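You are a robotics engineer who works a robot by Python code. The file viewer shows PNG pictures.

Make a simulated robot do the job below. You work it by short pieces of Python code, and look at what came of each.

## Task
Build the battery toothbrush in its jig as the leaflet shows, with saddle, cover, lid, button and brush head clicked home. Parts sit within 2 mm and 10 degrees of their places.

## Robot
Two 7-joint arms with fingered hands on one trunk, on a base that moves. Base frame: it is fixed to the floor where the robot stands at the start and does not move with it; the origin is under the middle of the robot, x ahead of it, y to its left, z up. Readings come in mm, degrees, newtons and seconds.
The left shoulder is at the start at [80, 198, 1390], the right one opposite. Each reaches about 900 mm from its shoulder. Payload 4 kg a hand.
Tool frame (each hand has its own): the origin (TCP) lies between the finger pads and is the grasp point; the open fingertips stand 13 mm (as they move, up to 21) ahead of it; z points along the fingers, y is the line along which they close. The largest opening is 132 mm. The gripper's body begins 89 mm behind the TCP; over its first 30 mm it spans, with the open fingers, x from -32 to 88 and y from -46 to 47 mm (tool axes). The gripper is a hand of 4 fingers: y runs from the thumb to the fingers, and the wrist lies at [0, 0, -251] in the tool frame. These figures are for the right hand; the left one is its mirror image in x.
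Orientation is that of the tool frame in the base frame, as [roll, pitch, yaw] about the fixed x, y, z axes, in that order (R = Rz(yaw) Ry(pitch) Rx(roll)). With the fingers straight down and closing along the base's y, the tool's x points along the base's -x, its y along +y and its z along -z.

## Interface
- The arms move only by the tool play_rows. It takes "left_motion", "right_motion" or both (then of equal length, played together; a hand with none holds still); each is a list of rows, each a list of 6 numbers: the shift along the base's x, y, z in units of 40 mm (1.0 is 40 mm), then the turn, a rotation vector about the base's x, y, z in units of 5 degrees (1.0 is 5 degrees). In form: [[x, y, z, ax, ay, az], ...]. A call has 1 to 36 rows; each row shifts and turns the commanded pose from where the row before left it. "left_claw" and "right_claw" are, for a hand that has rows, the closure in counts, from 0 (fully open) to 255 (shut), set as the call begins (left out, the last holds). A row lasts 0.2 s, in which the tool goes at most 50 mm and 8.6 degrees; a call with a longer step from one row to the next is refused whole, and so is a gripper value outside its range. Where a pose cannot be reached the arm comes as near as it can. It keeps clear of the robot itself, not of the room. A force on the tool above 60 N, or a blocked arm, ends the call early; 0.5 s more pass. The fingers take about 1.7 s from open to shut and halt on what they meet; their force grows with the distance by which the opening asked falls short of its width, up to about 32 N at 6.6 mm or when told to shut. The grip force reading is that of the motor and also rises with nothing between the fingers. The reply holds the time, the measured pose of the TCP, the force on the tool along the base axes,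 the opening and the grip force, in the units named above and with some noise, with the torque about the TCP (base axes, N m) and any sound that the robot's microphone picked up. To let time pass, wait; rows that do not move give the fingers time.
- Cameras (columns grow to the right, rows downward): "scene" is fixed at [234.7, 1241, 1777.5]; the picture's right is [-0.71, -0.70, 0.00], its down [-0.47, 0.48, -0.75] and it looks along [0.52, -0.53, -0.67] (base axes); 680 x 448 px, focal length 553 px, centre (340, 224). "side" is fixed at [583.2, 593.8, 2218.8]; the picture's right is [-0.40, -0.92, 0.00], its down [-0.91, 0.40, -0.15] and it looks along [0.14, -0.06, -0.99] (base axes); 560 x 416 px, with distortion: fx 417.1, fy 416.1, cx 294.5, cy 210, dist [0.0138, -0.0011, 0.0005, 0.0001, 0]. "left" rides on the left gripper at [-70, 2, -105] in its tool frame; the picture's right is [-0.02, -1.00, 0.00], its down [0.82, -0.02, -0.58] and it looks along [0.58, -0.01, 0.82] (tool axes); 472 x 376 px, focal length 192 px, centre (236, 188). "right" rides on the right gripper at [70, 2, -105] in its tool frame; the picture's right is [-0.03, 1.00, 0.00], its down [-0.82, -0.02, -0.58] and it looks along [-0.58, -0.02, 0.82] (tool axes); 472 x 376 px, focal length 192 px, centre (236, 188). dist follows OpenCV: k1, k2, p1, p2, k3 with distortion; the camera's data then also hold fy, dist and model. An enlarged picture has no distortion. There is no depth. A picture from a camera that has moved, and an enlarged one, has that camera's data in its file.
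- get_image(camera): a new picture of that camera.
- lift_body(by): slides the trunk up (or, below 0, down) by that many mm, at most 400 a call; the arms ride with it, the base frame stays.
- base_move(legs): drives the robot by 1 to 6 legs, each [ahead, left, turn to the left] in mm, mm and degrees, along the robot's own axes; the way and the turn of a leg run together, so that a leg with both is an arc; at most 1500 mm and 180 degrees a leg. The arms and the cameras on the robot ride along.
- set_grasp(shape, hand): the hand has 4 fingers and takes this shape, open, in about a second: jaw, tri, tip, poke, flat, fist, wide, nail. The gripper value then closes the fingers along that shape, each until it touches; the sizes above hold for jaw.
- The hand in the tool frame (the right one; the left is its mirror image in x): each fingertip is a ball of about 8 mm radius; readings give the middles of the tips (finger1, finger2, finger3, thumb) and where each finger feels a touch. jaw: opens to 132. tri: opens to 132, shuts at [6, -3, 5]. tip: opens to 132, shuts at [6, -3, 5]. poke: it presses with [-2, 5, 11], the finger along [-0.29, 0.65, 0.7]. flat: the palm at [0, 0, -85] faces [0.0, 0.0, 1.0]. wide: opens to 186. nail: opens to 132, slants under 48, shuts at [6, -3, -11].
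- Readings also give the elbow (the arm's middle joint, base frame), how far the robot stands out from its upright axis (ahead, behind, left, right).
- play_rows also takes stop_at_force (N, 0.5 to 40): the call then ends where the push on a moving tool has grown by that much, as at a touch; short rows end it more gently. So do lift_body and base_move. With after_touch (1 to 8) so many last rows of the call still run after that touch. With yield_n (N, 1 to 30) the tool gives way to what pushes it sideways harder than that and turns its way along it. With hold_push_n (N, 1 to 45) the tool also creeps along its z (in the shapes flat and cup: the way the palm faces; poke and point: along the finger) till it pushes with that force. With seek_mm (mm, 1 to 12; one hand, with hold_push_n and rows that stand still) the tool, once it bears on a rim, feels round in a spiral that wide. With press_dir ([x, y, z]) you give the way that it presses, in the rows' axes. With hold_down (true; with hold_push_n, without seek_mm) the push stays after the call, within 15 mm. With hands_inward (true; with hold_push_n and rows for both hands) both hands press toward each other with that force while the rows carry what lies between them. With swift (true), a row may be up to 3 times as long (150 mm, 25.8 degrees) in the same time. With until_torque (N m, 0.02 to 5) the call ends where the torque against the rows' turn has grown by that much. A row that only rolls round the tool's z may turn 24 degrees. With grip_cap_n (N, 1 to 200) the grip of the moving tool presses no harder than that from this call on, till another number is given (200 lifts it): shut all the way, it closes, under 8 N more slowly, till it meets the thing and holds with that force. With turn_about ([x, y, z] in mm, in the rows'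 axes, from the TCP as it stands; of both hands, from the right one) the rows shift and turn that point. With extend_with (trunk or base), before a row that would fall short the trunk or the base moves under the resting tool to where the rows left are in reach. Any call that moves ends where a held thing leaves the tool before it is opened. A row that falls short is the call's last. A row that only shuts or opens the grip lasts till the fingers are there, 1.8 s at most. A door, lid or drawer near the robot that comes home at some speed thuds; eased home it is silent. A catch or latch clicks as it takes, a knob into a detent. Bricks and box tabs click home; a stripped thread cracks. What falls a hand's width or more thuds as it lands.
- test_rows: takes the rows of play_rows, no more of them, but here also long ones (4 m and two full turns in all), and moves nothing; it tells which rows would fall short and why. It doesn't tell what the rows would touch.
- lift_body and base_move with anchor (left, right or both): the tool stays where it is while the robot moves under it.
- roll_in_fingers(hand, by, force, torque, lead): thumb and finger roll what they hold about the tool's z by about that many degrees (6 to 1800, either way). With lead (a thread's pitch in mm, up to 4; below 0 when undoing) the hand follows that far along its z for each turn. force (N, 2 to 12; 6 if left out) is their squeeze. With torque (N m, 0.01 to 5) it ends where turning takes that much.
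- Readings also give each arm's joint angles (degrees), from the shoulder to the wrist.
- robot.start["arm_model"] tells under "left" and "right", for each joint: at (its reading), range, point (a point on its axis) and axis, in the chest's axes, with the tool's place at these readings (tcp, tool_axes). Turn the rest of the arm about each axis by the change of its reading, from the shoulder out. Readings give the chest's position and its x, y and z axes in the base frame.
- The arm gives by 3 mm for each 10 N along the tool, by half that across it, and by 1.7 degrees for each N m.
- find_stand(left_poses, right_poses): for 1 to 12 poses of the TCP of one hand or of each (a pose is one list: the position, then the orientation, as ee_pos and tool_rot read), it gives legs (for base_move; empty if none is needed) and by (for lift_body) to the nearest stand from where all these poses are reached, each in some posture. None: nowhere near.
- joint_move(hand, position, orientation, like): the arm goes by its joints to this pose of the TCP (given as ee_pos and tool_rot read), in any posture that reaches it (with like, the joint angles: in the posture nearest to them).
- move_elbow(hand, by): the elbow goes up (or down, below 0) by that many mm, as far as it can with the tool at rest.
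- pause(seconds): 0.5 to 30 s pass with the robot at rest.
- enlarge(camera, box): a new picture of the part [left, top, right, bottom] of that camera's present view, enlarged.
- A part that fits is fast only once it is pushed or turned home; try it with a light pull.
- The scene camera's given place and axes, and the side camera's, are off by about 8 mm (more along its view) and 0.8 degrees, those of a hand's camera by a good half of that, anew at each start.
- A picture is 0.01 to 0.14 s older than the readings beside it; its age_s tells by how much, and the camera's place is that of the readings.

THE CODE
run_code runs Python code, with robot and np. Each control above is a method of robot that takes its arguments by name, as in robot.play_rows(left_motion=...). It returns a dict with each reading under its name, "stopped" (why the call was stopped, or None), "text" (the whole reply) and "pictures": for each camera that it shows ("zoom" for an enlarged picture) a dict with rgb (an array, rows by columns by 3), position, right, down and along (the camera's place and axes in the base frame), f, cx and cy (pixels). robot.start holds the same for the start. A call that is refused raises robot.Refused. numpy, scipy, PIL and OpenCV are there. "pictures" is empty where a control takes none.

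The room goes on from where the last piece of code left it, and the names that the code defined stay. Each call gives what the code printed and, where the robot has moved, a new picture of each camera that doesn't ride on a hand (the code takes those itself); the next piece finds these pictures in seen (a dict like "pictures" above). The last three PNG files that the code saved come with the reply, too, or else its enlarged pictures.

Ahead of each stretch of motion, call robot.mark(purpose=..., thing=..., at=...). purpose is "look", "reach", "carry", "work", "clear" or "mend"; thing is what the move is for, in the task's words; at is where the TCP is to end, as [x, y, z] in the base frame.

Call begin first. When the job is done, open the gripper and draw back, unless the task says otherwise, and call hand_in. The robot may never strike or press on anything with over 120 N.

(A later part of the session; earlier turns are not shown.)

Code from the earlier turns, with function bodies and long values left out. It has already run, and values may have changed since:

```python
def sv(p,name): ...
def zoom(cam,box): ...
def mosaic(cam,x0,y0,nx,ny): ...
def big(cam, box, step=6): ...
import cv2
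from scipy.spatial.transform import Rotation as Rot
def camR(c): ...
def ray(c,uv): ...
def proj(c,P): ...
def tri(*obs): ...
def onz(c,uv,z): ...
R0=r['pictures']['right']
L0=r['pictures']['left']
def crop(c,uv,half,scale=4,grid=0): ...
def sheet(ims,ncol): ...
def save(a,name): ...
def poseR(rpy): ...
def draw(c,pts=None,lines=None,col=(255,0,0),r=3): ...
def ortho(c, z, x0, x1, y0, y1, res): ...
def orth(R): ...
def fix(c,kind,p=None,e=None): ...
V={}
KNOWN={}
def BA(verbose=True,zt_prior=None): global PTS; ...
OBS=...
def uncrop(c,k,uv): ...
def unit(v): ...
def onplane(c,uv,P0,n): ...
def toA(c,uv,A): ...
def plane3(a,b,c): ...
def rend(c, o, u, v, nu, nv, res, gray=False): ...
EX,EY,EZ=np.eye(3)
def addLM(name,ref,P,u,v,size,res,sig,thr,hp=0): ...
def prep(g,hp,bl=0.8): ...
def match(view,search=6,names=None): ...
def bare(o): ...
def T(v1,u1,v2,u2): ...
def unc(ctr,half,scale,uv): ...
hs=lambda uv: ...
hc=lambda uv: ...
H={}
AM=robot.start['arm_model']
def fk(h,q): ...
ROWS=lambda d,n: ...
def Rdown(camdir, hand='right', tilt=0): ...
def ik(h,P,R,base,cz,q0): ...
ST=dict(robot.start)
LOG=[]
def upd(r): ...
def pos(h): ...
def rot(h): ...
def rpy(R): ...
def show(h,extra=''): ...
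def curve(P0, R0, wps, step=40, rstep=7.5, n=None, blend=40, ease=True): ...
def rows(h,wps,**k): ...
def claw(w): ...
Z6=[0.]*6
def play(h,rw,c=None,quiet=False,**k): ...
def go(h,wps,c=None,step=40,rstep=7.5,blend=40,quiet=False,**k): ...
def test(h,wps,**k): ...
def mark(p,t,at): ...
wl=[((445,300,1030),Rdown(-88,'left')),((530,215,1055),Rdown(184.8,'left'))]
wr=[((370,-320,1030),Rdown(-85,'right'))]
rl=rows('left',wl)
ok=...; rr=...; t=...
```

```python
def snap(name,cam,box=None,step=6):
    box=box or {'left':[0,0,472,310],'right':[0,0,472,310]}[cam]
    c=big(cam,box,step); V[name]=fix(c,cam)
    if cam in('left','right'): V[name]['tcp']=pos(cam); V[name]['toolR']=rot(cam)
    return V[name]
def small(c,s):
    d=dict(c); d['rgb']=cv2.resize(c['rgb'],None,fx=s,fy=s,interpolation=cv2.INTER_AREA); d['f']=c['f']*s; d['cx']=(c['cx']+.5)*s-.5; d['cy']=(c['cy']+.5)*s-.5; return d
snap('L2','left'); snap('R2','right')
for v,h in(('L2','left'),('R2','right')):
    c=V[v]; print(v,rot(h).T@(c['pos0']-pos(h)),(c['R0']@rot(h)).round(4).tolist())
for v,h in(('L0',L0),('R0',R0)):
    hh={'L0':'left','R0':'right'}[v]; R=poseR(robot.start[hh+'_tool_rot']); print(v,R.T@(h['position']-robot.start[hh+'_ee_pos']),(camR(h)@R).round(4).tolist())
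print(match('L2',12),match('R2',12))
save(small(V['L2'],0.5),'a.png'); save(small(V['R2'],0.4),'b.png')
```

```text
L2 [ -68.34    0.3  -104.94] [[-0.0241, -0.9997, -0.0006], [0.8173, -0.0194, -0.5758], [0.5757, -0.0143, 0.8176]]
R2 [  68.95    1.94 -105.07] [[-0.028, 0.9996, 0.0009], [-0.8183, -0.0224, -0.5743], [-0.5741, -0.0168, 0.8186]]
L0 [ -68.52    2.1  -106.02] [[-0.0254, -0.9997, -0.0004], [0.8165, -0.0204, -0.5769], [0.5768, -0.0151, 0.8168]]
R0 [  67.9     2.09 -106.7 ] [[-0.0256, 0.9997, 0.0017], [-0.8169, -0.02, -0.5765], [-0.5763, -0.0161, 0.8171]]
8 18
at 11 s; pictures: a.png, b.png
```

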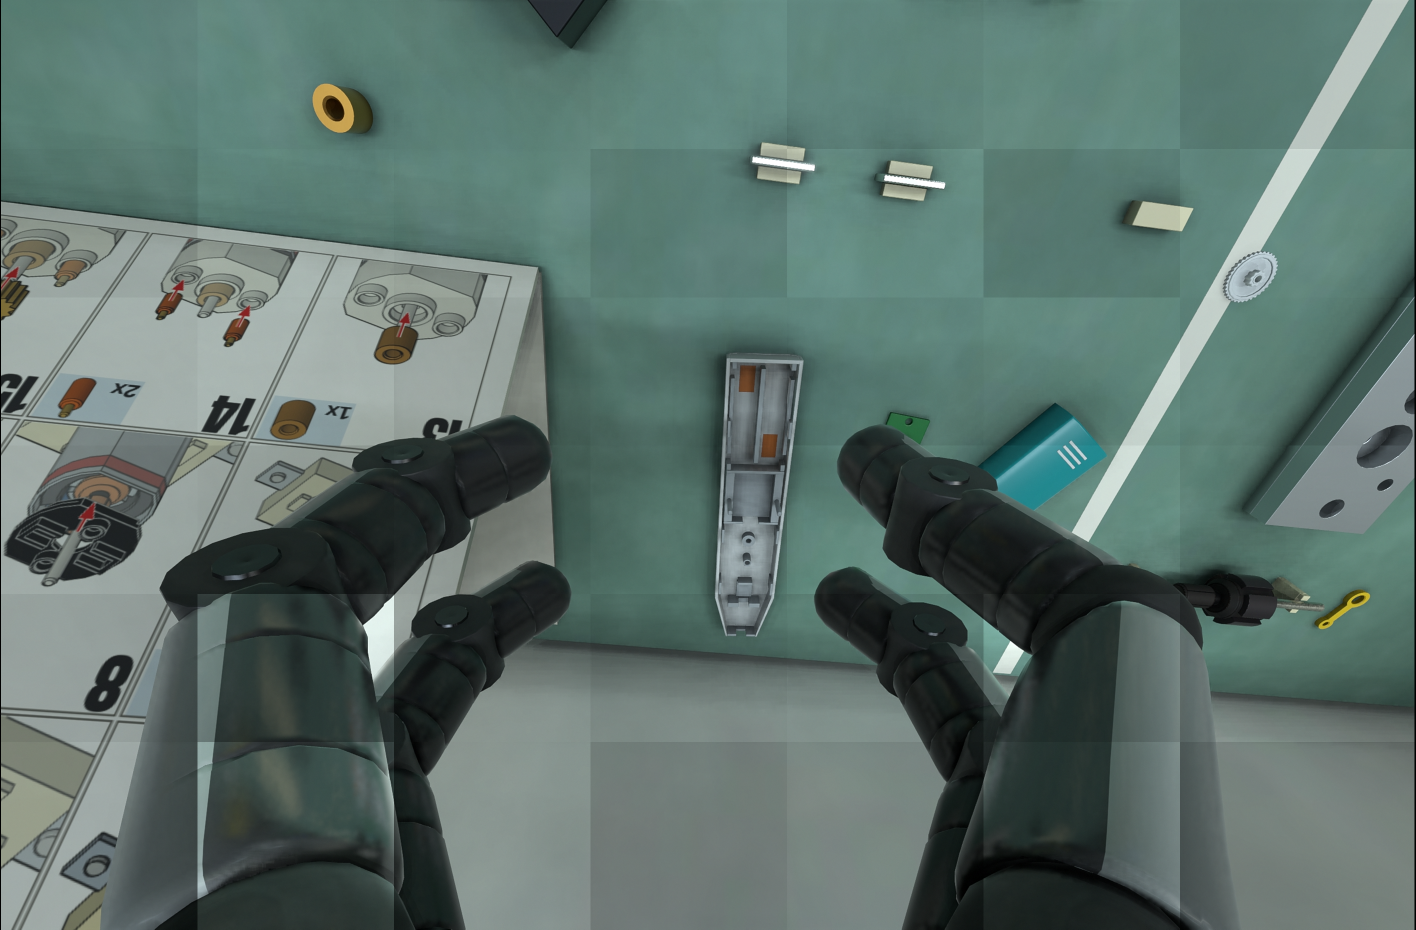

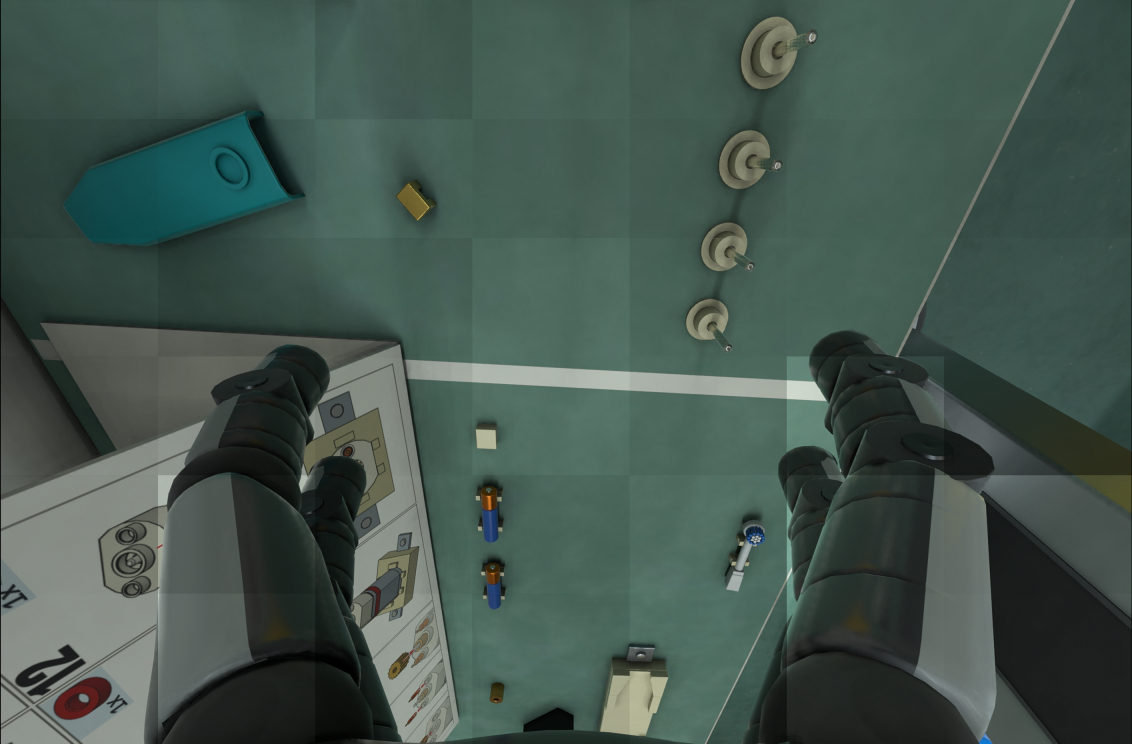

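```python
def big(cam,box,step=6):
    W,H_={'scene':(680,448),'side':(560,416),'left':(472,376),'right':(472,376)}[cam]
    w=W/step;h=H_/step
    x0,y0,x1,y1=box
    x0=min(max(0,x0),W-w); y0=min(max(0,y0),H_-h); x1=min(x1,W); y1=min(y1,H_)
    nx=max(1,int(np.ceil((x1-x0-w)/(w*0.9)-1e-6))+1); ny=max(1,int(np.ceil((y1-y0-h)/(h*0.9)-1e-6))+1)
    xs=np.linspace(x0,max(x0,x1-w),nx); ys=np.linspace(y0,max(y0,y1-h),ny)
    tiles=[zoom(cam,[float(x),float(y),float(x+w),float(y+h)]) for y in ys for x in xs]
    if len(tiles)==1: return tiles[0]
    f=tiles[0]['f']
    CX=max(t['cx']*f/t['f'] for t in tiles); CY=max(t['cy']*f/t['f'] for t in tiles)
    Wt=int(np.ceil(CX-min(t['cx']*f/t['f'] for t in tiles)))+W+4; Ht=int(np.ceil(CY-min(t['cy']*f/t['f'] for t in tiles)))+H_+4
    items=[]
    wy=np.minimum(np.arange(H_),np.arange(H_)[::-1]);wx=np.minimum(np.arange(W),np.arange(W)[::-1])
    wt=np.clip(np.minimum(wy[:,None],wx[None,:])-1.5,0,12).astype(np.float32)
    for t in tiles:
        s=f/t['f']; ox=CX-s*t['cx']; oy=CY-s*t['cy']; ix,iy=max(0,int(np.floor(ox))),max(0,int(np.floor(oy)))
        M=np.array([[s,0,ox-ix],[0,s,oy-iy]]); sz=(min(W+3,Wt-ix),min(H_+3,Ht-iy))
        items.append((ix,iy,cv2.warpAffine(t['rgb'],M,sz,flags=cv2.INTER_CUBIC).astype(np.float32),cv2.warpAffine(wt,M,sz)))
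    n=len(items);A=[];b=[]
    for i in range(n):
        for j in range(i):
            xi,yi,a,wa=items[i];xj,yj,c,wc=items[j]
            xa,ya=max(xi,xj),max(yi,yj);xb,yb=min(xi+a.shape[1],xj+c.shape[1]),min(yi+a.shape[0],yj+c.shape[0])
            if xb-xa<8 or yb-ya<8: continue
            p=a[ya-yi:yb-yi,xa-xi:xb-xi].mean(2);q=c[ya-yj:yb-yj,xa-xj:xb-xj].mean(2)
            m=(wa[ya-yi:yb-yi,xa-xi:xb-xi]>0)&(wc[ya-yj:yb-yj,xa-xj:xb-xj]>0)&(p>25)&(q>25)&(p<200)&(q<200)
            if m.sum()<100: continue
            k=np.sqrt(m.sum())/50; row=np.zeros(n);row[i]=k;row[j]=-k;A.append(row);b.append(k*np.median(np.log(q[m]/p[m])))
    A+=list(0.02*np.eye(n));b+=[0]*n
    g=np.linalg.lstsq(np.array(A),np.array(b),rcond=None)[0]; g=np.exp(g-np.median(g))
    acc=np.zeros((Ht,Wt,3),np.float32);ws=np.zeros((Ht,Wt),np.float32)
    for (ix,iy,a,wa),gi in zip(items,g):
        acc[iy:iy+a.shape[0],ix:ix+a.shape[1]]+=a*gi*wa[...,None];ws[iy:iy+a.shape[0],ix:ix+a.shape[1]]+=wa
    d=dict(tiles[0]); d['rgb']=np.clip(acc/np.maximum(ws,1e-6)[...,None],0,255).astype(np.uint8); d['cx']=CX; d['cy']=CY
    return d
import inspect
snap('L2','left'); snap('R2','right')
print(match('L2',12),match('R2',12))
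HSIG=np.array([.7,.7,.7,.1,.1,.1])
co=BA.__code__
BA.__code__=co
src_fix=None
import types
def patch_consts(code):
    cs=[]
    for c in code.co_consts:
        if isinstance(c,types.CodeType): c=patch_consts(c)
        elif isinstance(c,tuple) and len(c)==6 and c[:3]==(.25,.25,.25): c=tuple(HSIG.tolist())
        cs.append(c)
    return code.replace(co_consts=tuple(cs))
BA0code=BA.__code__; BA.__code__=patch_consts(BA0code)
BA()
hp=np.array(list(H.values()))
c=draw(crop(V['L2'],proj(V['L2'],H['postL']),(200,330),1.6),hp,r=4); save(c,'a.png')
```

```text
9 23
side [ 2.1  -1.42  6.21  0.06 -0.5  -0.41] sd [1.44 2.36 2.39 0.1  0.05 0.09]
scene [-2.94 -3.12 17.64 -0.33 -0.26  0.18] sd [2.16 1.4  2.55 0.06 0.08 0.08]
left [ 0.65 -1.48 -1.36  0.01 -0.23  0.07] sd [1.23 1.27 1.28 0.2  0.18 0.15]
right [-1.32  1.34 -4.44 -0.67  0.2   0.17] sd [1.05 1.19 1.08 0.11 0.12 0.12]
zt 799.8717148281955 1.169720383193711 its 11
C1 11 med 0.34 p90 1.19 
C2 7 med 0.12 p90 0.65 
C3 3 med 0.29 p90 0.63 
CA 204 med 0.08 p90 0.31 
L2 9 med 0.05 p90 0.06 [-0.08  0.03 -0.02  0.01 -0.    0.02]
R1 37 med 0.12 p90 0.59 [ 0.08 -0.09 -0.23 -0.03  0.05 -0.02]
R2 23 med 0.23 p90 0.47 [-0.02 -0.07  0.34 -0.01  0.01  0.03]
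S1 12 med 0.35 p90 0.96 
S2 7 med 0.16 p90 0.83 
S3 2 med 0.53 p90 0.77 
SA 204 med 0.11 p90 0.37
at 11 s; pictures: a.png
```

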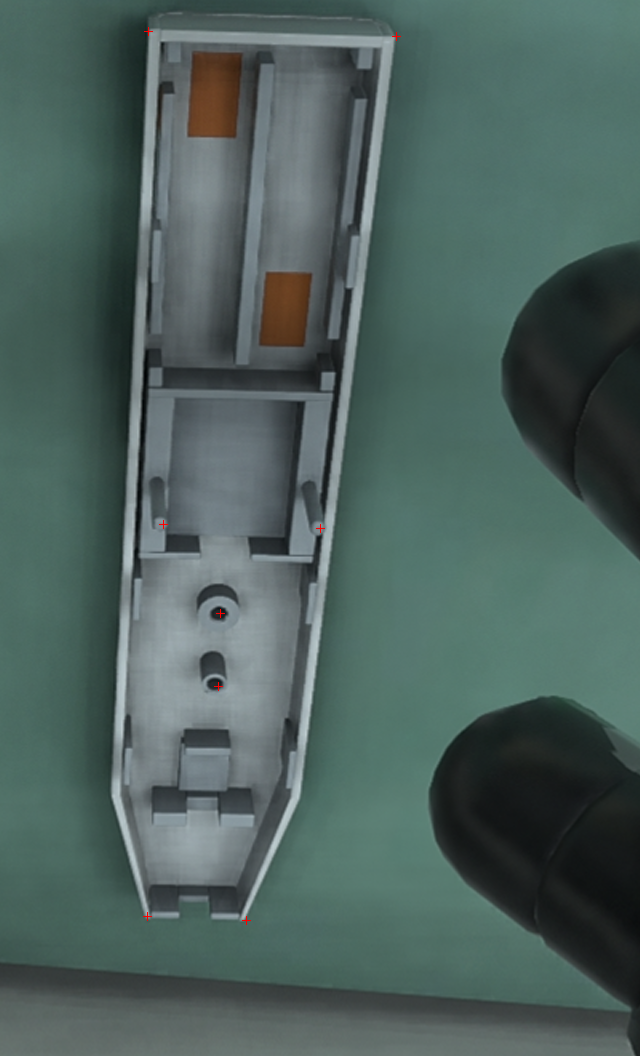

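```python
def T3(*a): return tri(*[(V[a[i]],a[i+1]) for i in range(0,len(a),2)])
print(T3('S1',(850,469),'C1',(1023,433),'R1',(1508,729)))
print(T3('S1',(746,507),'C1',(934,490),'R1',(1669,736)))
print(T3('S1',(650,538),'C1',(848,546),'R1',(1817,744)))
for k,a,b in [('rearL',(434,651),(1365,531)),('rearR',(562,597),(1478,455)),('noseL',(185,53),(774,151)),('noseR',(255,25),(839,114)),
              ('boss1',(329,279),(1046,291)),('boss2',(308,229),(998,249)),('postL',(333,369),(1107,307)),('postR',(425,330),(1193,252))]:
    H[k],e=T('S1',hs(a),'C1',hc(b))
ctr=proj(V['L2'],np.array([1072.11,302.61,822.79]))
for k,uv in [('rearR',(149,30)),('rearL',(395,36)),('noseR',(148,916)),('noseL',(244,920)),('boss1',(219,613)),('boss2',(214,684)),('postR',(160,523)),('postL',(317,528))]:
    a,b={'rearL':((434,651),(1365,531)),'rearR':((562,597),(1478,455)),'noseL':((185,53),(774,151)),'noseR':((255,25),(839,114)),'boss1':((329,279),(1046,291)),'boss2':((308,229),(998,249)),'postL':((333,369),(1107,307)),'postR':((425,330),(1193,252))}[k]
    H[k],e=T3('S1',hs(a),'C1',hc(b),'L2',unc(ctr,(200,330),1.6,uv)); print(k,H[k],e)
ang=np.radians(-4.8); BB=np.array([np.cos(ang),np.sin(ang),0]); AA=np.array([np.sin(ang),-np.cos(ang),0])
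def grid(im,res,stepmm=10):
    im=im.copy(); h,w=im.shape[:2]; ov=im.copy()
    for k in range(-40,41):
        x=int(round((w-1)/2+k*stepmm/res)); y=int(round((h-1)/2-k*stepmm/res))
        if 0<=x<w: cv2.line(ov,(x,0),(x,h),(255,0,0) if k==0 else (0,0,255),1); cv2.putText(im,str(k*stepmm),(x+2,12),0,0.4,(255,255,0),1)
        if 0<=y<h: cv2.line(ov,(0,y),(w,y),(255,0,0) if k==0 else (0,0,255),1); cv2.putText(im,str(k*stepmm),(2,y-2),0,0.4,(255,255,0),1)
    return cv2.addWeighted(im,0.75,ov,0.25,0)
JC=(PTS['boltL']+PTS['boltR'])/2; print(JC,PTS['boltL'],PTS['boltR'])
zj=T3('S1',(746,507),'C1',(934,490),'R1',(1669,736))[0][2]
save(np.vstack([grid(rend(V[v],np.array([JC[0],JC[1],zj]),AA,BB,1401,401,0.15),0.15) for v in ('SA','CA','R1')]),'a.png')
```

```text
(array([811.66,  88.41, 817.78]), [0.44, 0.37, 0.39])
(array([816.26, 153.05, 817.92]), [0.74, 0.34, 0.52])
(array([821.62, 212.29, 817.66]), [0.3, 0.44, 0.4])
rearR [1003.66  273.93  809.35] [0.19, 0.14, 0.1]
rearL [1003.19  306.93  810.44] [0.33, 0.32, 0.03]
noseR [1162.68  281.37  810.07] [0.19, 0.11, 0.16]
noseL [1162.99  299.29  810.24] [0.12, 0.13, 0.11]
boss1 [1098.86  290.38  805.64] [0.23, 0.25, 0.03]
boss2 [1111.29  290.36  808.79] [0.21, 0.15, 0.21]
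postR [1072.1   278.63  822.69] [0.15, 0.07, 0.1]
postL [1072.34  302.29  822.38] [0.13, 0.08, 0.11]
[794.63 176.54 805.14] [802.97 274.96 804.89] [786.3   78.11 805.39]
at 11 s; pictures: a.png
```

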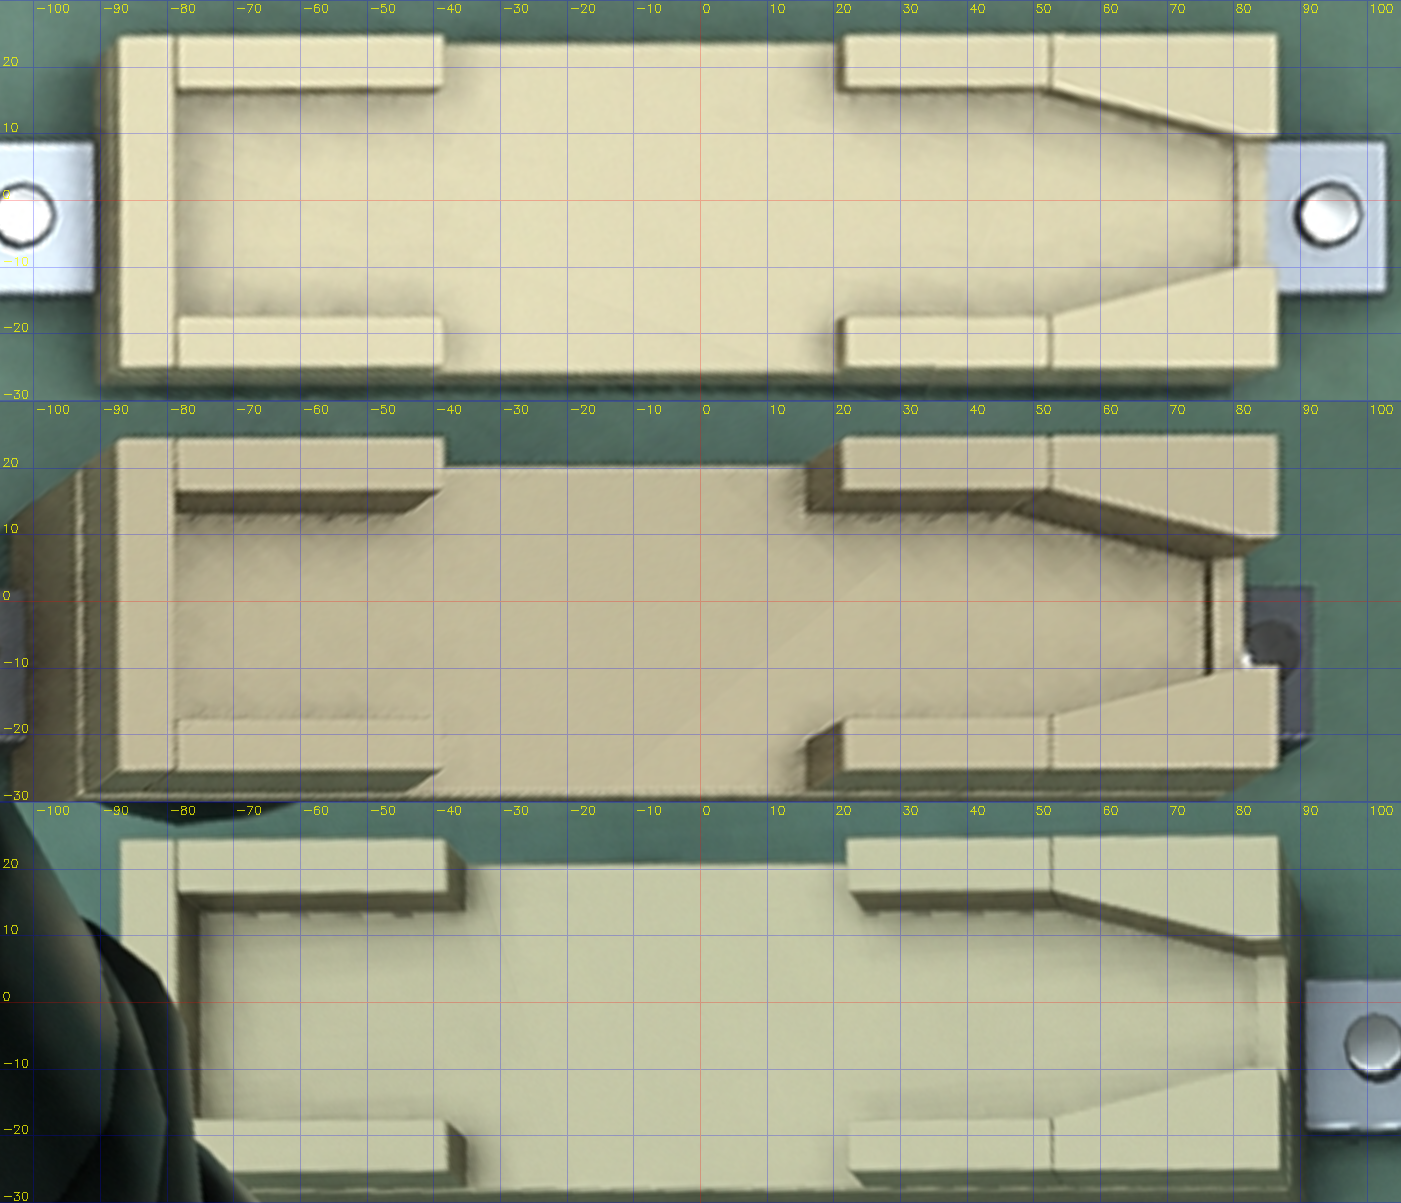

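```python
mark('reach','housing',(1073.4,290.4,813.5))
Rh=Rdown(180,'left')
go('left',[((1073.4,290.4,885),Rh),((1073.4,290.4,835),Rh)],c=claw(50),step=32)
print(ST['left_fingertips'],ST['left_joint angles'],ST['chest position'])
c=snap('L3','left'); print(rot('left').T@(c['pos0']-pos('left')))
print(match('L3',6))
c=draw(V['L3'],np.array(list(H.values())),r=6)
c=draw(c,np.array([pos('left')+rot('left')@np.array(t) for t in ST['left_fingertips']]),col=(255,255,0),r=8)
save(small(c,0.5),'a.png')
```

```text
left t 13.1 pos [1075.3  291.5  834.5] rot [180.0, 0.2, 0.1] F [0.7, -0.2, 0.0] T [0.0, 0.01, 0.05] w 50.5 g 0.1 stop: None 
   > left joints allow a turn about the tool's z of: [130.0, -230.0]
[[-18.6, 33.2, 4.8], [17.9, 33.0, 6.0], [17.1, -33.1, 4.3], [-17.8, -32.7, 4.9]] [5.7, 18.1, 36.2, 47.0, 44.8, -126.5, -46.1] [464.3, 90.7, 1291.5]
[ -69.07    2.28 -104.76]
0
at 13 s; pictures: scene, side, a.png
```

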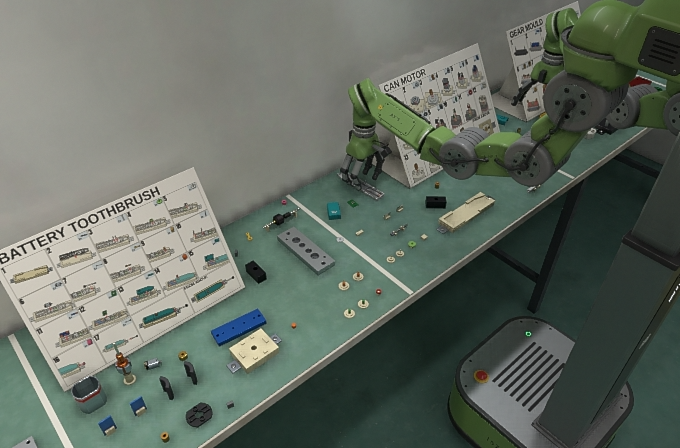

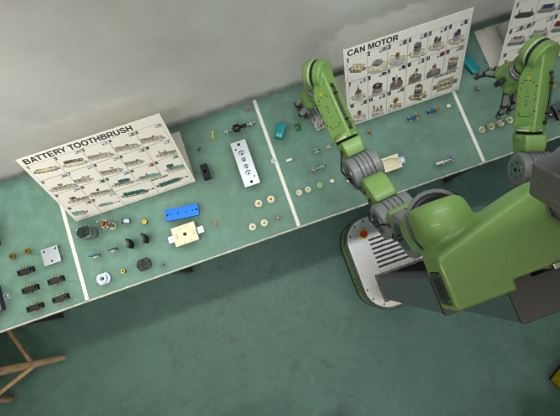

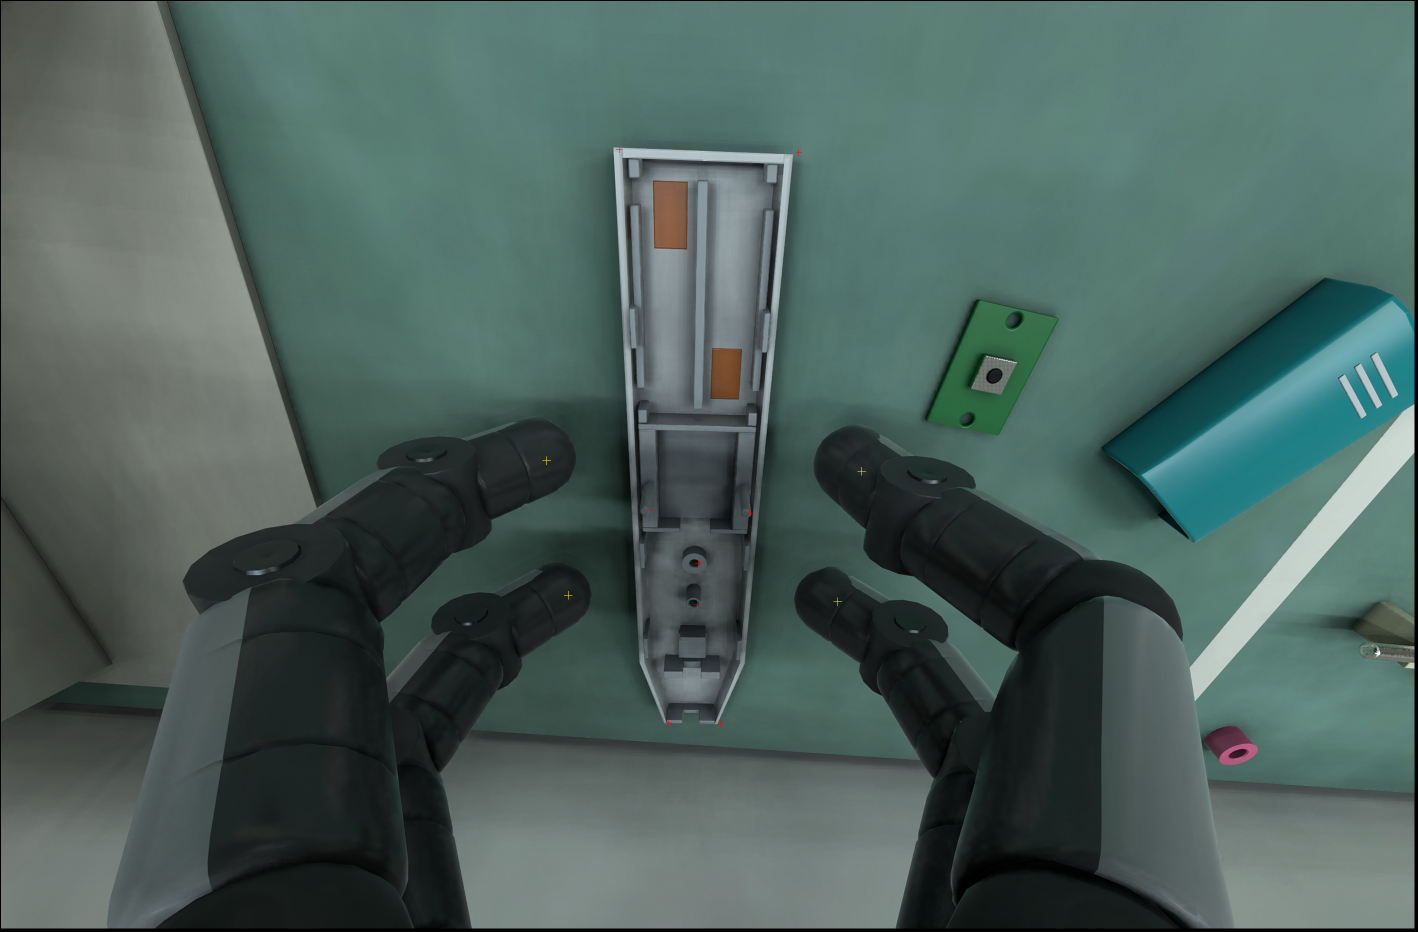

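```python
from scipy.ndimage import map_coordinates, gaussian_filter1d
MOUNT={'left':[],'right':[]}
def addmount(h,c,P=None,R=None):
    P=pos(h) if P is None else P; R=rot(h) if R is None else R
    p0=np.array(c.get('pos0',c['position'])); R0_=c['R0'] if 'R0' in c else orth(camR(c))
    MOUNT[h].append((R0_@(P-p0),R0_@R))
addmount('left',L0,np.array(robot.start['left_ee_pos']),poseR(robot.start['left_tool_rot'])); addmount('right',R0,np.array(robot.start['right_ee_pos']),poseR(robot.start['right_tool_rot']))
for v in ('L2','L3','R2'): addmount(V[v]['kind'],V[v],V[v]['tcp'],V[v]['toolR'])
addmount('right',robot.get_image(camera='right')['pictures']['right'])
def mount(h): return np.mean([m[0] for m in MOUNT[h]],0),orth(np.mean([m[1] for m in MOUNT[h]],0))
def tool_of(c,h):
    t,R=mount(h); p0=np.array(c.get('pos0',c['position'])); R0_=c['R0'] if 'R0' in c else orth(camR(c))
    return p0+t@R0_,R0_.T@R
c=robot.get_image(camera='right')['pictures']['right']; print('right cam now',c['position'],'before',V['R2']['pos0'],ST['right_ee_pos'])
def fitball(c,uv,rpx,a0,a1,rng=14,out=None):
    g=cv2.GaussianBlur(c['rgb'][...,1].astype(np.float32),(0,0),1.0)
    pts=[]
    for a in np.radians(np.linspace(a0,a1,50)):
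        t=np.arange(rpx-rng,rpx+rng,0.25); x=uv[0]+t*np.cos(a); y=uv[1]-t*np.sin(a)
        p=gaussian_filter1d(map_coordinates(g,[y,x],order=1),3,order=1); k=np.abs(p).argmax(); pts.append((x[k],y[k]))
    pts=np.array(pts); D=np.c_[(pts[:,0]-c['cx'])/c['f'],(pts[:,1]-c['cy'])/c['f'],np.ones(len(pts))]; D/=np.linalg.norm(D,axis=1,keepdims=True)
    m=np.ones(len(D),bool)
    for _ in range(4):
        s=np.linalg.lstsq(D[m],np.ones(m.sum()),rcond=None)[0]; al=np.arccos(1/np.linalg.norm(s)); e=(np.arccos(D@unit(s))-al)*c['f']; m=np.abs(e)<max(1,2.5*np.median(np.abs(e)))
    s=unit(s)
    if out is not None:
        for p in pts[m]: cv2.circle(out,(int(round(p[0])),int(round(p[1]))),1,(255,0,0),-1)
    return np.array([c['cx']+c['f']*s[0]/s[2],c['cy']+c['f']*s[1]/s[2]]),np.sin(al),np.std(e[m])
c=V['L3']; out=c['rgb'].copy(); tp,tR=tool_of(c,'left'); print(tp,rpy(tR))
TIPF={}
for nme,uv,r,a0,a1,tip in [('nl',(1076,916),76,-70,100,(-17.8,33,5)),('nr',(1703,926),76,80,250,(-17.8,-33,5)),('fl',(1120,1188),62,-60,100,(17.8,33,5)),('fr',(1652,1198),62,80,240,(17.8,-33,5))]:
    u,sa,e=fitball(c,uv,r,a0,a1,out=out); P=tp+tR@np.array(tip); d=np.linalg.norm(P-c['position'])
    print(nme,u,proj(c,P),'radius',sa*d,e); TIPF[nme]=(u,P)
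c2=dict(c,rgb=out); save(crop(c2,(1390,1060),(480,300),1.3),'a.png')
save(sheet([crop(V['L3'],(1400,560),(200,290),2.2),crop(V['L3'],(1390,1160),(160,300),2.2)],2),'b.png')
```

```text
right cam now [ 844.1 -311.6 1038. ] before [ 841.3 -311.5 1038.4] [846.0, -241.7, 932.0]
[1075.06  290.88  834.15] [-179.95    0.09    0.1 ]
nl [1073.23  913.78] [1090.62  923.33] radius 7.806826352606866 0.7620136004933444
nr [1704.61  929.15] [1719.09  938.46] radius 8.069429055709314 0.410399516287906
fl [1115.74 1191.06] [1129.87 1190.74] radius 7.861495022920102 0.4493333741082063
fr [1652.67 1200.91] [1667.03 1201.3 ] radius 7.854161700009871 0.4482069499871998
at 13 s; pictures: a.png, b.png
```

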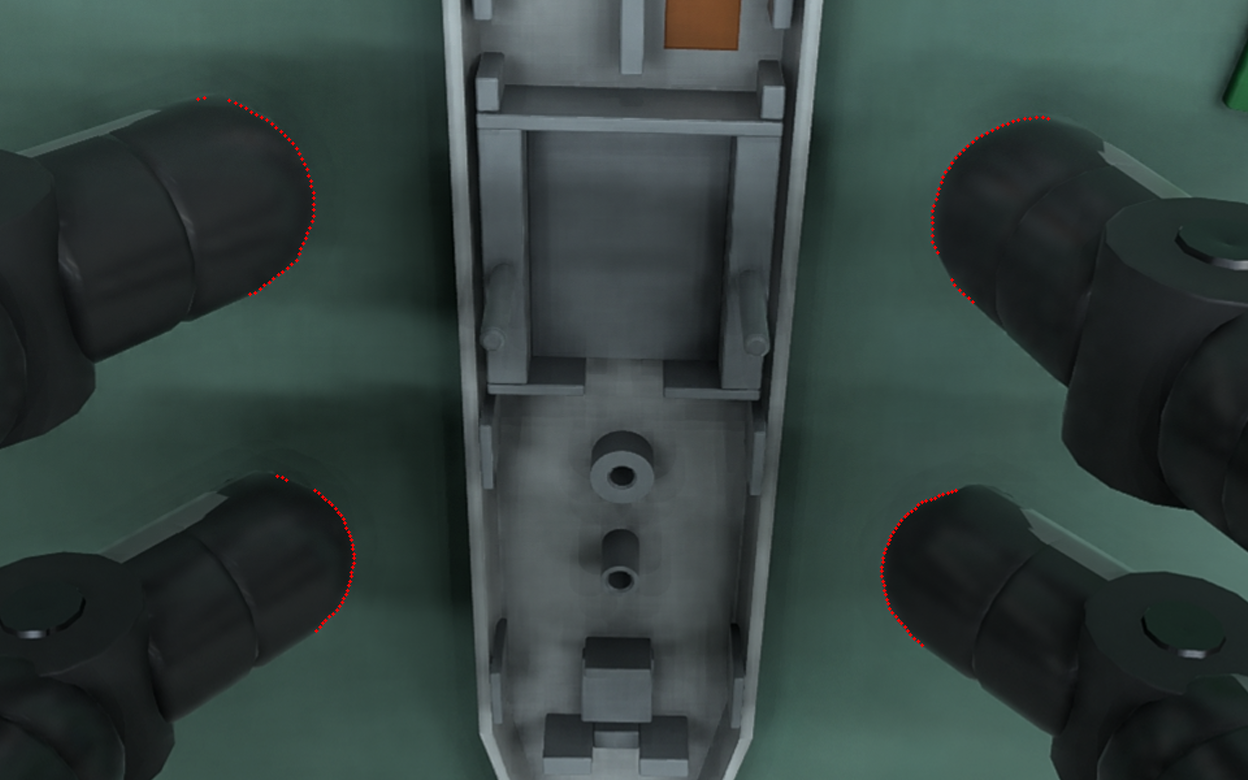

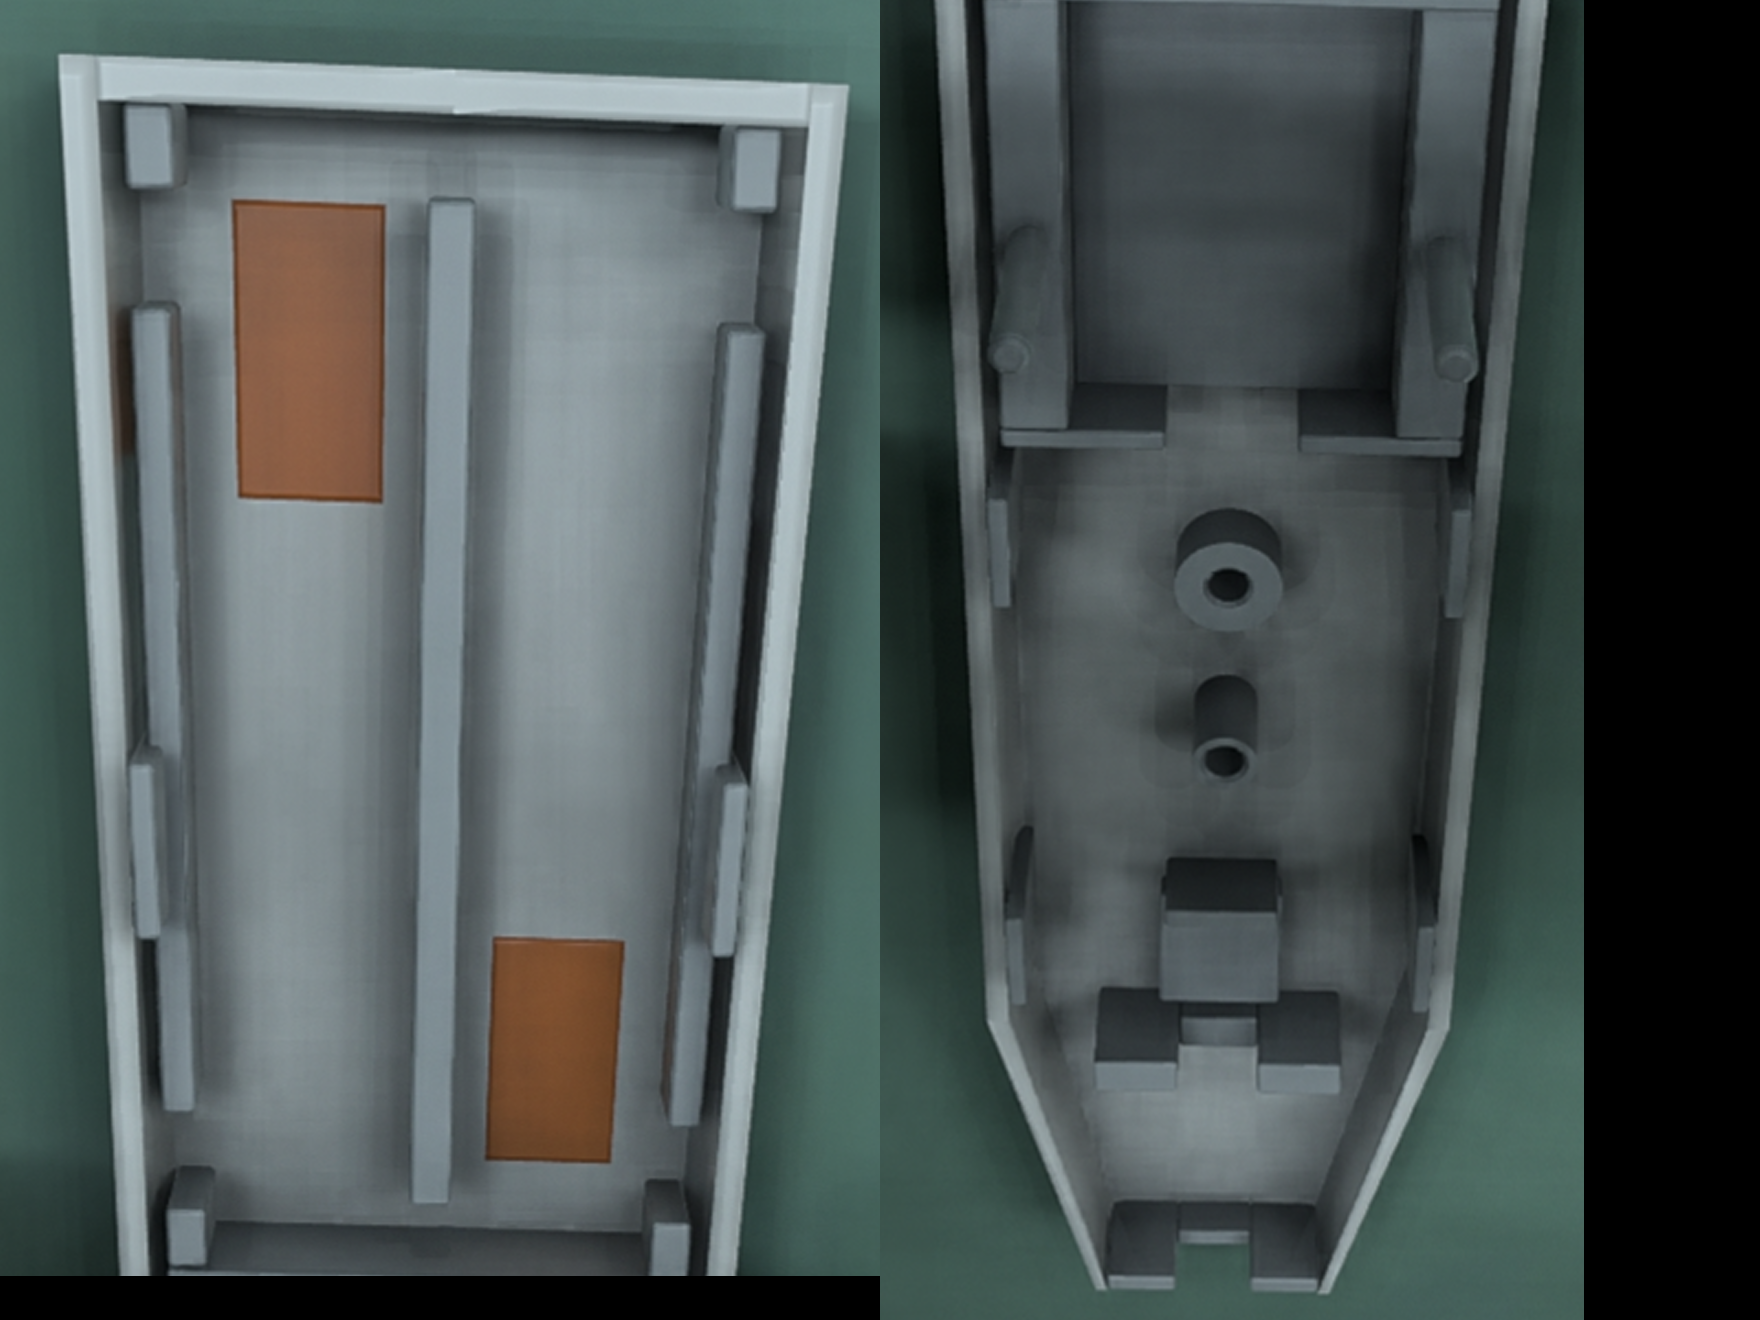

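```python
snap('R3','right'); print(match('R3',6))
o=np.array([912.,-286,805])
for P in (o,np.array([900.,-159,806]),np.array([775.,-290,805])):
    a=rend(V['R2'],P,EX,EY,200,200,0.2,True); c=dict(V['R3']); 
    c2=dict(V['R2'],rgb=V['R3']['rgb'],cx=V['R3']['cx'],cy=V['R3']['cy'])
    b=rend(c2,P,EX,EY,200,200,0.2,True)
    print('same-pose shift mm',np.array(cv2.phaseCorrelate(a,b,cv2.createHanningWindow((200,200),cv2.CV_32F))[0])*0.2)
print(V['R2']['pos0'],V['R3']['pos0'],np.degrees(Rot.from_matrix(V['R3']['R0'].T@V['R2']['R0']).as_rotvec()))
for l in LOG: print(l['time'],l['robot x, y, heading'],l['chest position'],l['right_ee_pos'],l['right_tool_rot'],l['right_joint angles'])
```

```text
28
same-pose shift mm [-1.64  0.04]
same-pose shift mm [-1.65 -0.53]
same-pose shift mm [-2.08 -0.01]
[ 841.3 -311.5 1038.4] [ 844.1 -311.6 1038. ] [ 0.1   0.13 -0.07]
6.2 [-1.3, 0.7, 0.1] [2.8, -1.3, 1385.5] [410.9, -300.1, 1032.4] [180.0, 0.2, -85.3] [17.5, -40.3, 95.9, 58.4, 117.4, 151.1, -84.9]
8.0 [-1.3, 0.7, 0.1] [2.2, 0.1, 1289.2] [409.3, -301.2, 933.0] [180.0, 0.2, -85.3] [17.6, -39.3, 93.5, 60.4, 116.0, 152.8, -86.4]
11.3 [464.9, 94.9, -4.9] [462.3, 91.9, 1289.2] [843.3, -242.0, 933.7] [-179.9, 0.3, -89.9] [17.6, -39.3, 93.5, 60.4, 116.0, 152.7, -86.3]
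13.1 [465.0, 94.9, -4.9] [464.3, 90.7, 1291.5] [846.0, -241.7, 932.0] [-180.0, 0.3, -89.9] [17.6, -39.2, 93.1, 60.6, 116.3, 152.5, -86.1]
at 13 s; pictures: 473_zoom.png, 474_zoom.png, 475_zoom.png
```

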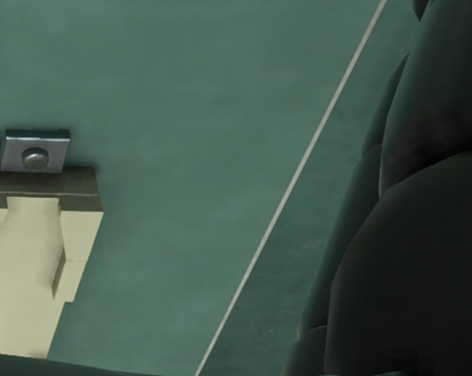

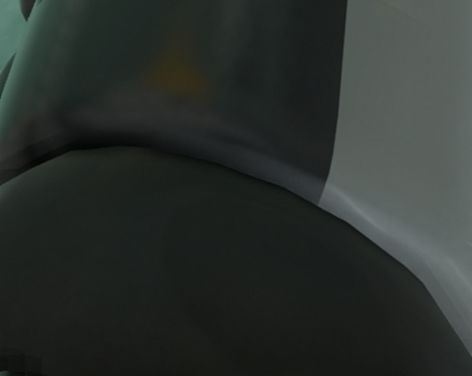

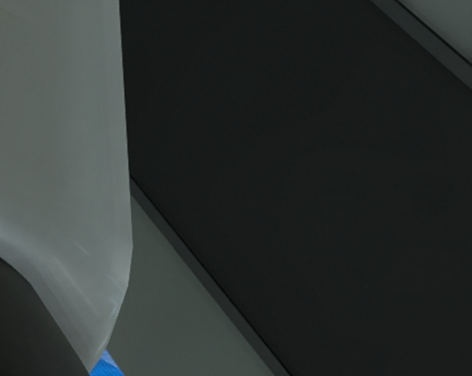

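```python
def campose(h):
    c=robot.get_image(camera=h)['pictures'][h]
    for _ in range(25):
        d=robot.get_image(camera=h)['pictures'][h]
        if np.allclose(d['position'],c['position'],atol=0.01) and np.allclose(d['along'],c['along'],atol=1e-6) and d['age_s']==c['age_s']: break
        c=d
    return d
TP={}
def sync(h,add=True):
    c=campose(h)
    if add and not ST['stopped']: addmount(h,c)
    TP[h]=tool_of(c,h); return TP[h]
def tiny(): save(np.zeros((8,8,3),np.uint8),'z.png')
l3a=lambda uv: unc((1400,560),(200,290),2.2,uv); l3b=lambda uv: unc((1390,1160),(160,300),2.2,(uv[0]-880,uv[1]))
for k,uv in [('rearR',l3a((59,55))),('rearL',l3a((849,86))),('boss1',l3b((1228,586))),('boss2',l3b((1225,762))),('postR',l3b((1008,355))),('postL',l3b((1455,362))),('noseR',l3b((1099,1289))),('noseL',l3b((1329,1293)))]:
    OBS.append(('L3','h_'+k,uv[0],uv[1],1.0))
for k,uv in [('rearR',(149,30)),('rearL',(395,36)),('noseR',(148,916)),('noseL',(244,920)),('boss1',(219,613)),('boss2',(214,684)),('postR',(160,523)),('postL',(317,528))]:
    a,b={'rearL':((434,651),(1365,531)),'rearR':((562,597),(1478,455)),'noseL':((185,53),(774,151)),'noseR':((255,25),(839,114)),'boss1':((329,279),(1046,291)),'boss2':((308,229),(998,249)),'postL':((333,369),(1107,307)),'postR':((425,330),(1193,252))}[k]
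    u=unc(ctr,(200,330),1.6,uv); OBS+=[('L2','h_'+k,u[0],u[1],1.2),('S1','h_'+k,*hs(a),1.0),('C1','h_'+k,*hc(b),1.0)]
for k,(u,P) in TIPF.items():
    OBS.append(('L3','L3'+k,u[0],u[1],2.0)); KNOWN['L3'+k]=(P,0.5)
for k,uv,z,s in [('or1',l3a((310,350)),801.6,15),('or2',l3a((553,1050)),801.6,15),('pcbh1',(2028,640),801.6,8),('pcbh2',(1934,838),801.6,8),('pcbb',(1989,751),805,6),('lidl',(2736,772),814,16)]:
    addLM(k,'L3',onz(V['L3'],uv,z),EX,EY,s,0.2,0.7,0.6,15)
for v in ('L2','SA','CA'): print(match(v,4,names=['or1','or2','pcbh1','pcbh2','pcbb','lidl']))
HSIG=np.array([.15,.15,.15,.03,.03,.03]); BA.__code__=patch_consts(BA0code)
BA()
for k in PTS:
    if k.startswith(('h_','or','pcb','lid')): print(k,PTS[k])
for k,(u,P) in TIPF.items(): print(k,PTS['L3'+k]-P)
print(sync('left',False)[0]); tiny()
```

```text
2
3
2
side [ 1.14 -2.63  5.15  0.1  -0.5  -0.42] sd [1.24 2.05 1.26 0.08 0.04 0.05]
scene [-4.2  -3.4  16.49 -0.31 -0.27  0.19] sd [1.66 1.21 1.38 0.05 0.06 0.04]
left [ 2.74 -1.04 -0.79  0.   -0.01  0.11] sd [0.41 0.41 0.59 0.1  0.09 0.07]
right [-1.48  1.89 -4.33 -0.75  0.17  0.2 ] sd [0.7  0.74 0.54 0.07 0.07 0.07]
zt 799.8083545704909 0.6326103609350354 its 20
C1 19 med 0.38 p90 1.27 
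C2 7 med 0.15 p90 0.71 
C3 3 med 0.52 p90 0.68 
CA 206 med 0.08 p90 0.36 
L2 19 med 0.29 p90 0.8 [-0.01 -0.13 -0.02 -0.02 -0.   -0.  ]
L3 16 med 0.3 p90 0.65 [0.   0.13 0.02 0.02 0.   0.  ]
R1 37 med 0.19 p90 0.72 [ 0.01 -0.02 -0.01 -0.    0.   -0.02]
R2 23 med 0.29 p90 0.69 [ 0.13 -0.05  0.19  0.04 -0.02 -0.03]
R3 28 med 0.28 p90 0.62 [-0.15  0.04 -0.17 -0.04  0.01  0.05]
S1 20 med 0.37 p90 0.99 
S2 7 med 0.21 p90 0.91 
S3 2 med 0.54 p90 0.77 
SA 208 med 0.11 p90 0.4 
h_boss1 [1099.61  290.9   805.39]
h_boss2 [1111.97  290.9   808.31]
h_noseL [1163.85  299.77  809.76]
h_noseR [1163.42  281.89  810.02]
h_postL [1072.92  302.92  822.15]
h_postR [1072.84  279.15  822.56]
h_rearL [1004.14  307.73  809.96]
h_rearR [1004.05  274.81  809.68]
or2 [1046.42  297.54  803.21]
pcb [1044.31  360.73  804.33]
pcbb [1044.86  360.47  804.11]
pcbh1 [1033.11  362.24  801.57]
pcbh2 [1056.35  358.1   801.96]
nl [-0.33  0.07 -0.18]
nr [-0.34  0.03 -0.15]
fl [0.31 0.08 0.23]
fr [ 0.24 -0.16  0.14]
[1075.06  290.88  834.15]
at 13 s; pictures: z.png
```

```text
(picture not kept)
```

```python
def tp(h): return TP[h][0].copy()
def tR(h): return TP[h][1].copy()
def rows(h,wps,**k): return curve(tp(h),tR(h),wps,**k)
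def show(h,extra=''):
    print(h[0],'t',ST['time'],'P',tp(h),'rpy',rpy(tR(h)),'F',ST[h+'_ft_force'],'T',ST[h+'_ft_torque'],'w',ST[h+'_width'],'g',ST[h+'_grip_force'],'stop:',ST['stopped'],extra)
    known=('time','left_','right_','trunk','robot x','stands','chest','left joints allow','right joints allow')
    for l in ST['text'].split('\n'):
        if l.strip() and (not l.startswith(known) or (l.startswith(h) and ('touch' in l or 'mean' in l or 'feel' in l))): print('   >',l)
def play(h,rw,c=None,quiet=False,**k):
    a={h+'_motion':rw}
    if c is not None: a[h+'_claw']=int(c)
    r=upd(robot.play_rows(**a,**k)); sync(h)
    if not quiet: show(h)
    return r
def snap(name,cam,box=None,step=6):
    box=box or [0,0,472,310]
    if cam in('left','right'): campose(cam)
    V[name]=fix(big(cam,box,step),cam); return V[name]
def look(cam,P,half=None):
    # enlarged picture round a point; half in mm
    c=fix(robot.get_image(camera=cam)['pictures'][cam],cam); u=proj(c,P)
    W,H_={'scene':(680,448),'side':(560,416),'left':(472,376),'right':(472,376)}[cam]
    d=(np.array(P)-c['position'])@c['along']
    hw,hh=(W/12,H_/12) if half is None else (max(W/12,half*c['f']/d),max(H_/12,half*c['f']/d))
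    return fix(big(cam,[u[0]-hw,u[1]-hh,u[0]+hw,u[1]+hh]),cam)
def around(c,P,half,px=500):
    d=(np.array(P)-c['position'])@c['along']; hw,hh=(half,half) if np.isscalar(half) else half
    k=c['f']/d; return crop(c,proj(c,P),(hw*k,hh*k),px/(2*hw*k))
def tipsW(h): return np.array([tp(h)+tR(h)@np.array(t) for t in ST[h+'_fingertips']])
Rh=Rdown(179.85,'left')
go('left',[((1074.1,291.05,813.6),Rh)],step=10)
mark('reach','housing',(1074.1,291.05,813.6))
r=play('left',[Z6],c=255,grip_cap_n=14)
print(r['text'])
c=look('left',(1074,291,808),45); save(sheet([around(c,(1074,291,808),45,600),around(look('scene',(1074,291,808)),(1074,291,812),80,600)],2),'a.png')
```

```text
l t 14.1 P [1074.03  291.75  814.2 ] rpy [-179.93    0.15   -0.42] F [0.0, -0.9, 2.7] T [-0.04, -0.04, -0.02] w 50.8 g 0.0 stop: None 
   > left_touch: [[-16.1, 33.0, 14.1], [19.9, 33.3, 14.1], [19.1, -33.3, 14.0], -]
l t 15.6 P [1074.41  291.16  814.21] rpy [-179.98    0.05   -0.39] F [0.2, -1.3, 3.1] T [-0.04, 0.01, 0.02] w 29.7 g 13.8 stop: None 
   > left_mean force: [0.04, -0.37, 2.79]
   > left_touch: [[-18.1, 17.0, 7.1], [18.8, 17.4, 6.2], [19.0, -16.9, 5.4], [-17.7, -16.1, 5.0]]
time: 15.6
left_ee_pos: [1075.5, 290.6, 814.9]
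left_tool_rot: [180.0, 0.1, -0.4]
left_ft_force: [0.2, -1.3, 3.1]
left_mean force: [0.04, -0.37, 2.79]
left_ft_torque: [-0.04, 0.01, 0.02]
left_width: 29.7
left_grip_force: 13.8
left_shape: jaw
left_fingertips: [[-17.8, 22.8, 4.8], [18.1, 22.0, 5.4], [16.9, -22.2, 5.0], [-17.8, -21.8, 5.1]]
left_touch: [[-18.1, 17.0, 7.1], [18.8, 17.4, 6.2], [19.0, -16.9, 5.4], [-17.7, -16.1, 5.0]]
left_joint angles: [5.7, 18.7, 33.1, 46.8, 42.2, -122.2, -49.2]
left_elbow: [766.2, 286.9, 1058.6]
right_ee_pos: [845.9, -241.8, 931.9]
right_tool_rot: [-180.0, 0.3, -89.9]
right_ft_force: [0.2, 0.2, 0.3]
right_mean force: [-0.28, -0.05, -0.17]
right_ft_torque: [0.01, 0.01, 0.01]
right_width: 131.8
right_grip_force: 0.2
right_shape: jaw
right_fingertips: [[17.5, 74.0, 5.5], [-18.0, 73.8, 5.3], [-18.1, -73.6, 4.9], [18.2, -74.6, 4.3]]
right_joint angles: [17.6, -39.1, 93.0, 60.6, 116.3, 152.5, -86.1]
right_elbow: [574.3, -133.7, 1094.0]
left joints allow a turn about the tool's z of: [120.0, -230.0]
trunk travel left (down, up): [-699.0, 141.0]
robot x, y, heading: [465.0, 94.9, -4.9]
stands out: [654.0, 275.0, 311.0, 396.0]
chest position: [463.9, 90.6, 1291.4]
chest axes: [[0.9967, -0.0816, -0.0019], [0.0816, 0.9967, 0.0002], [0.0019, -0.0003, 1.0]]
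at 16 s; pictures: scene, side, a.png
```

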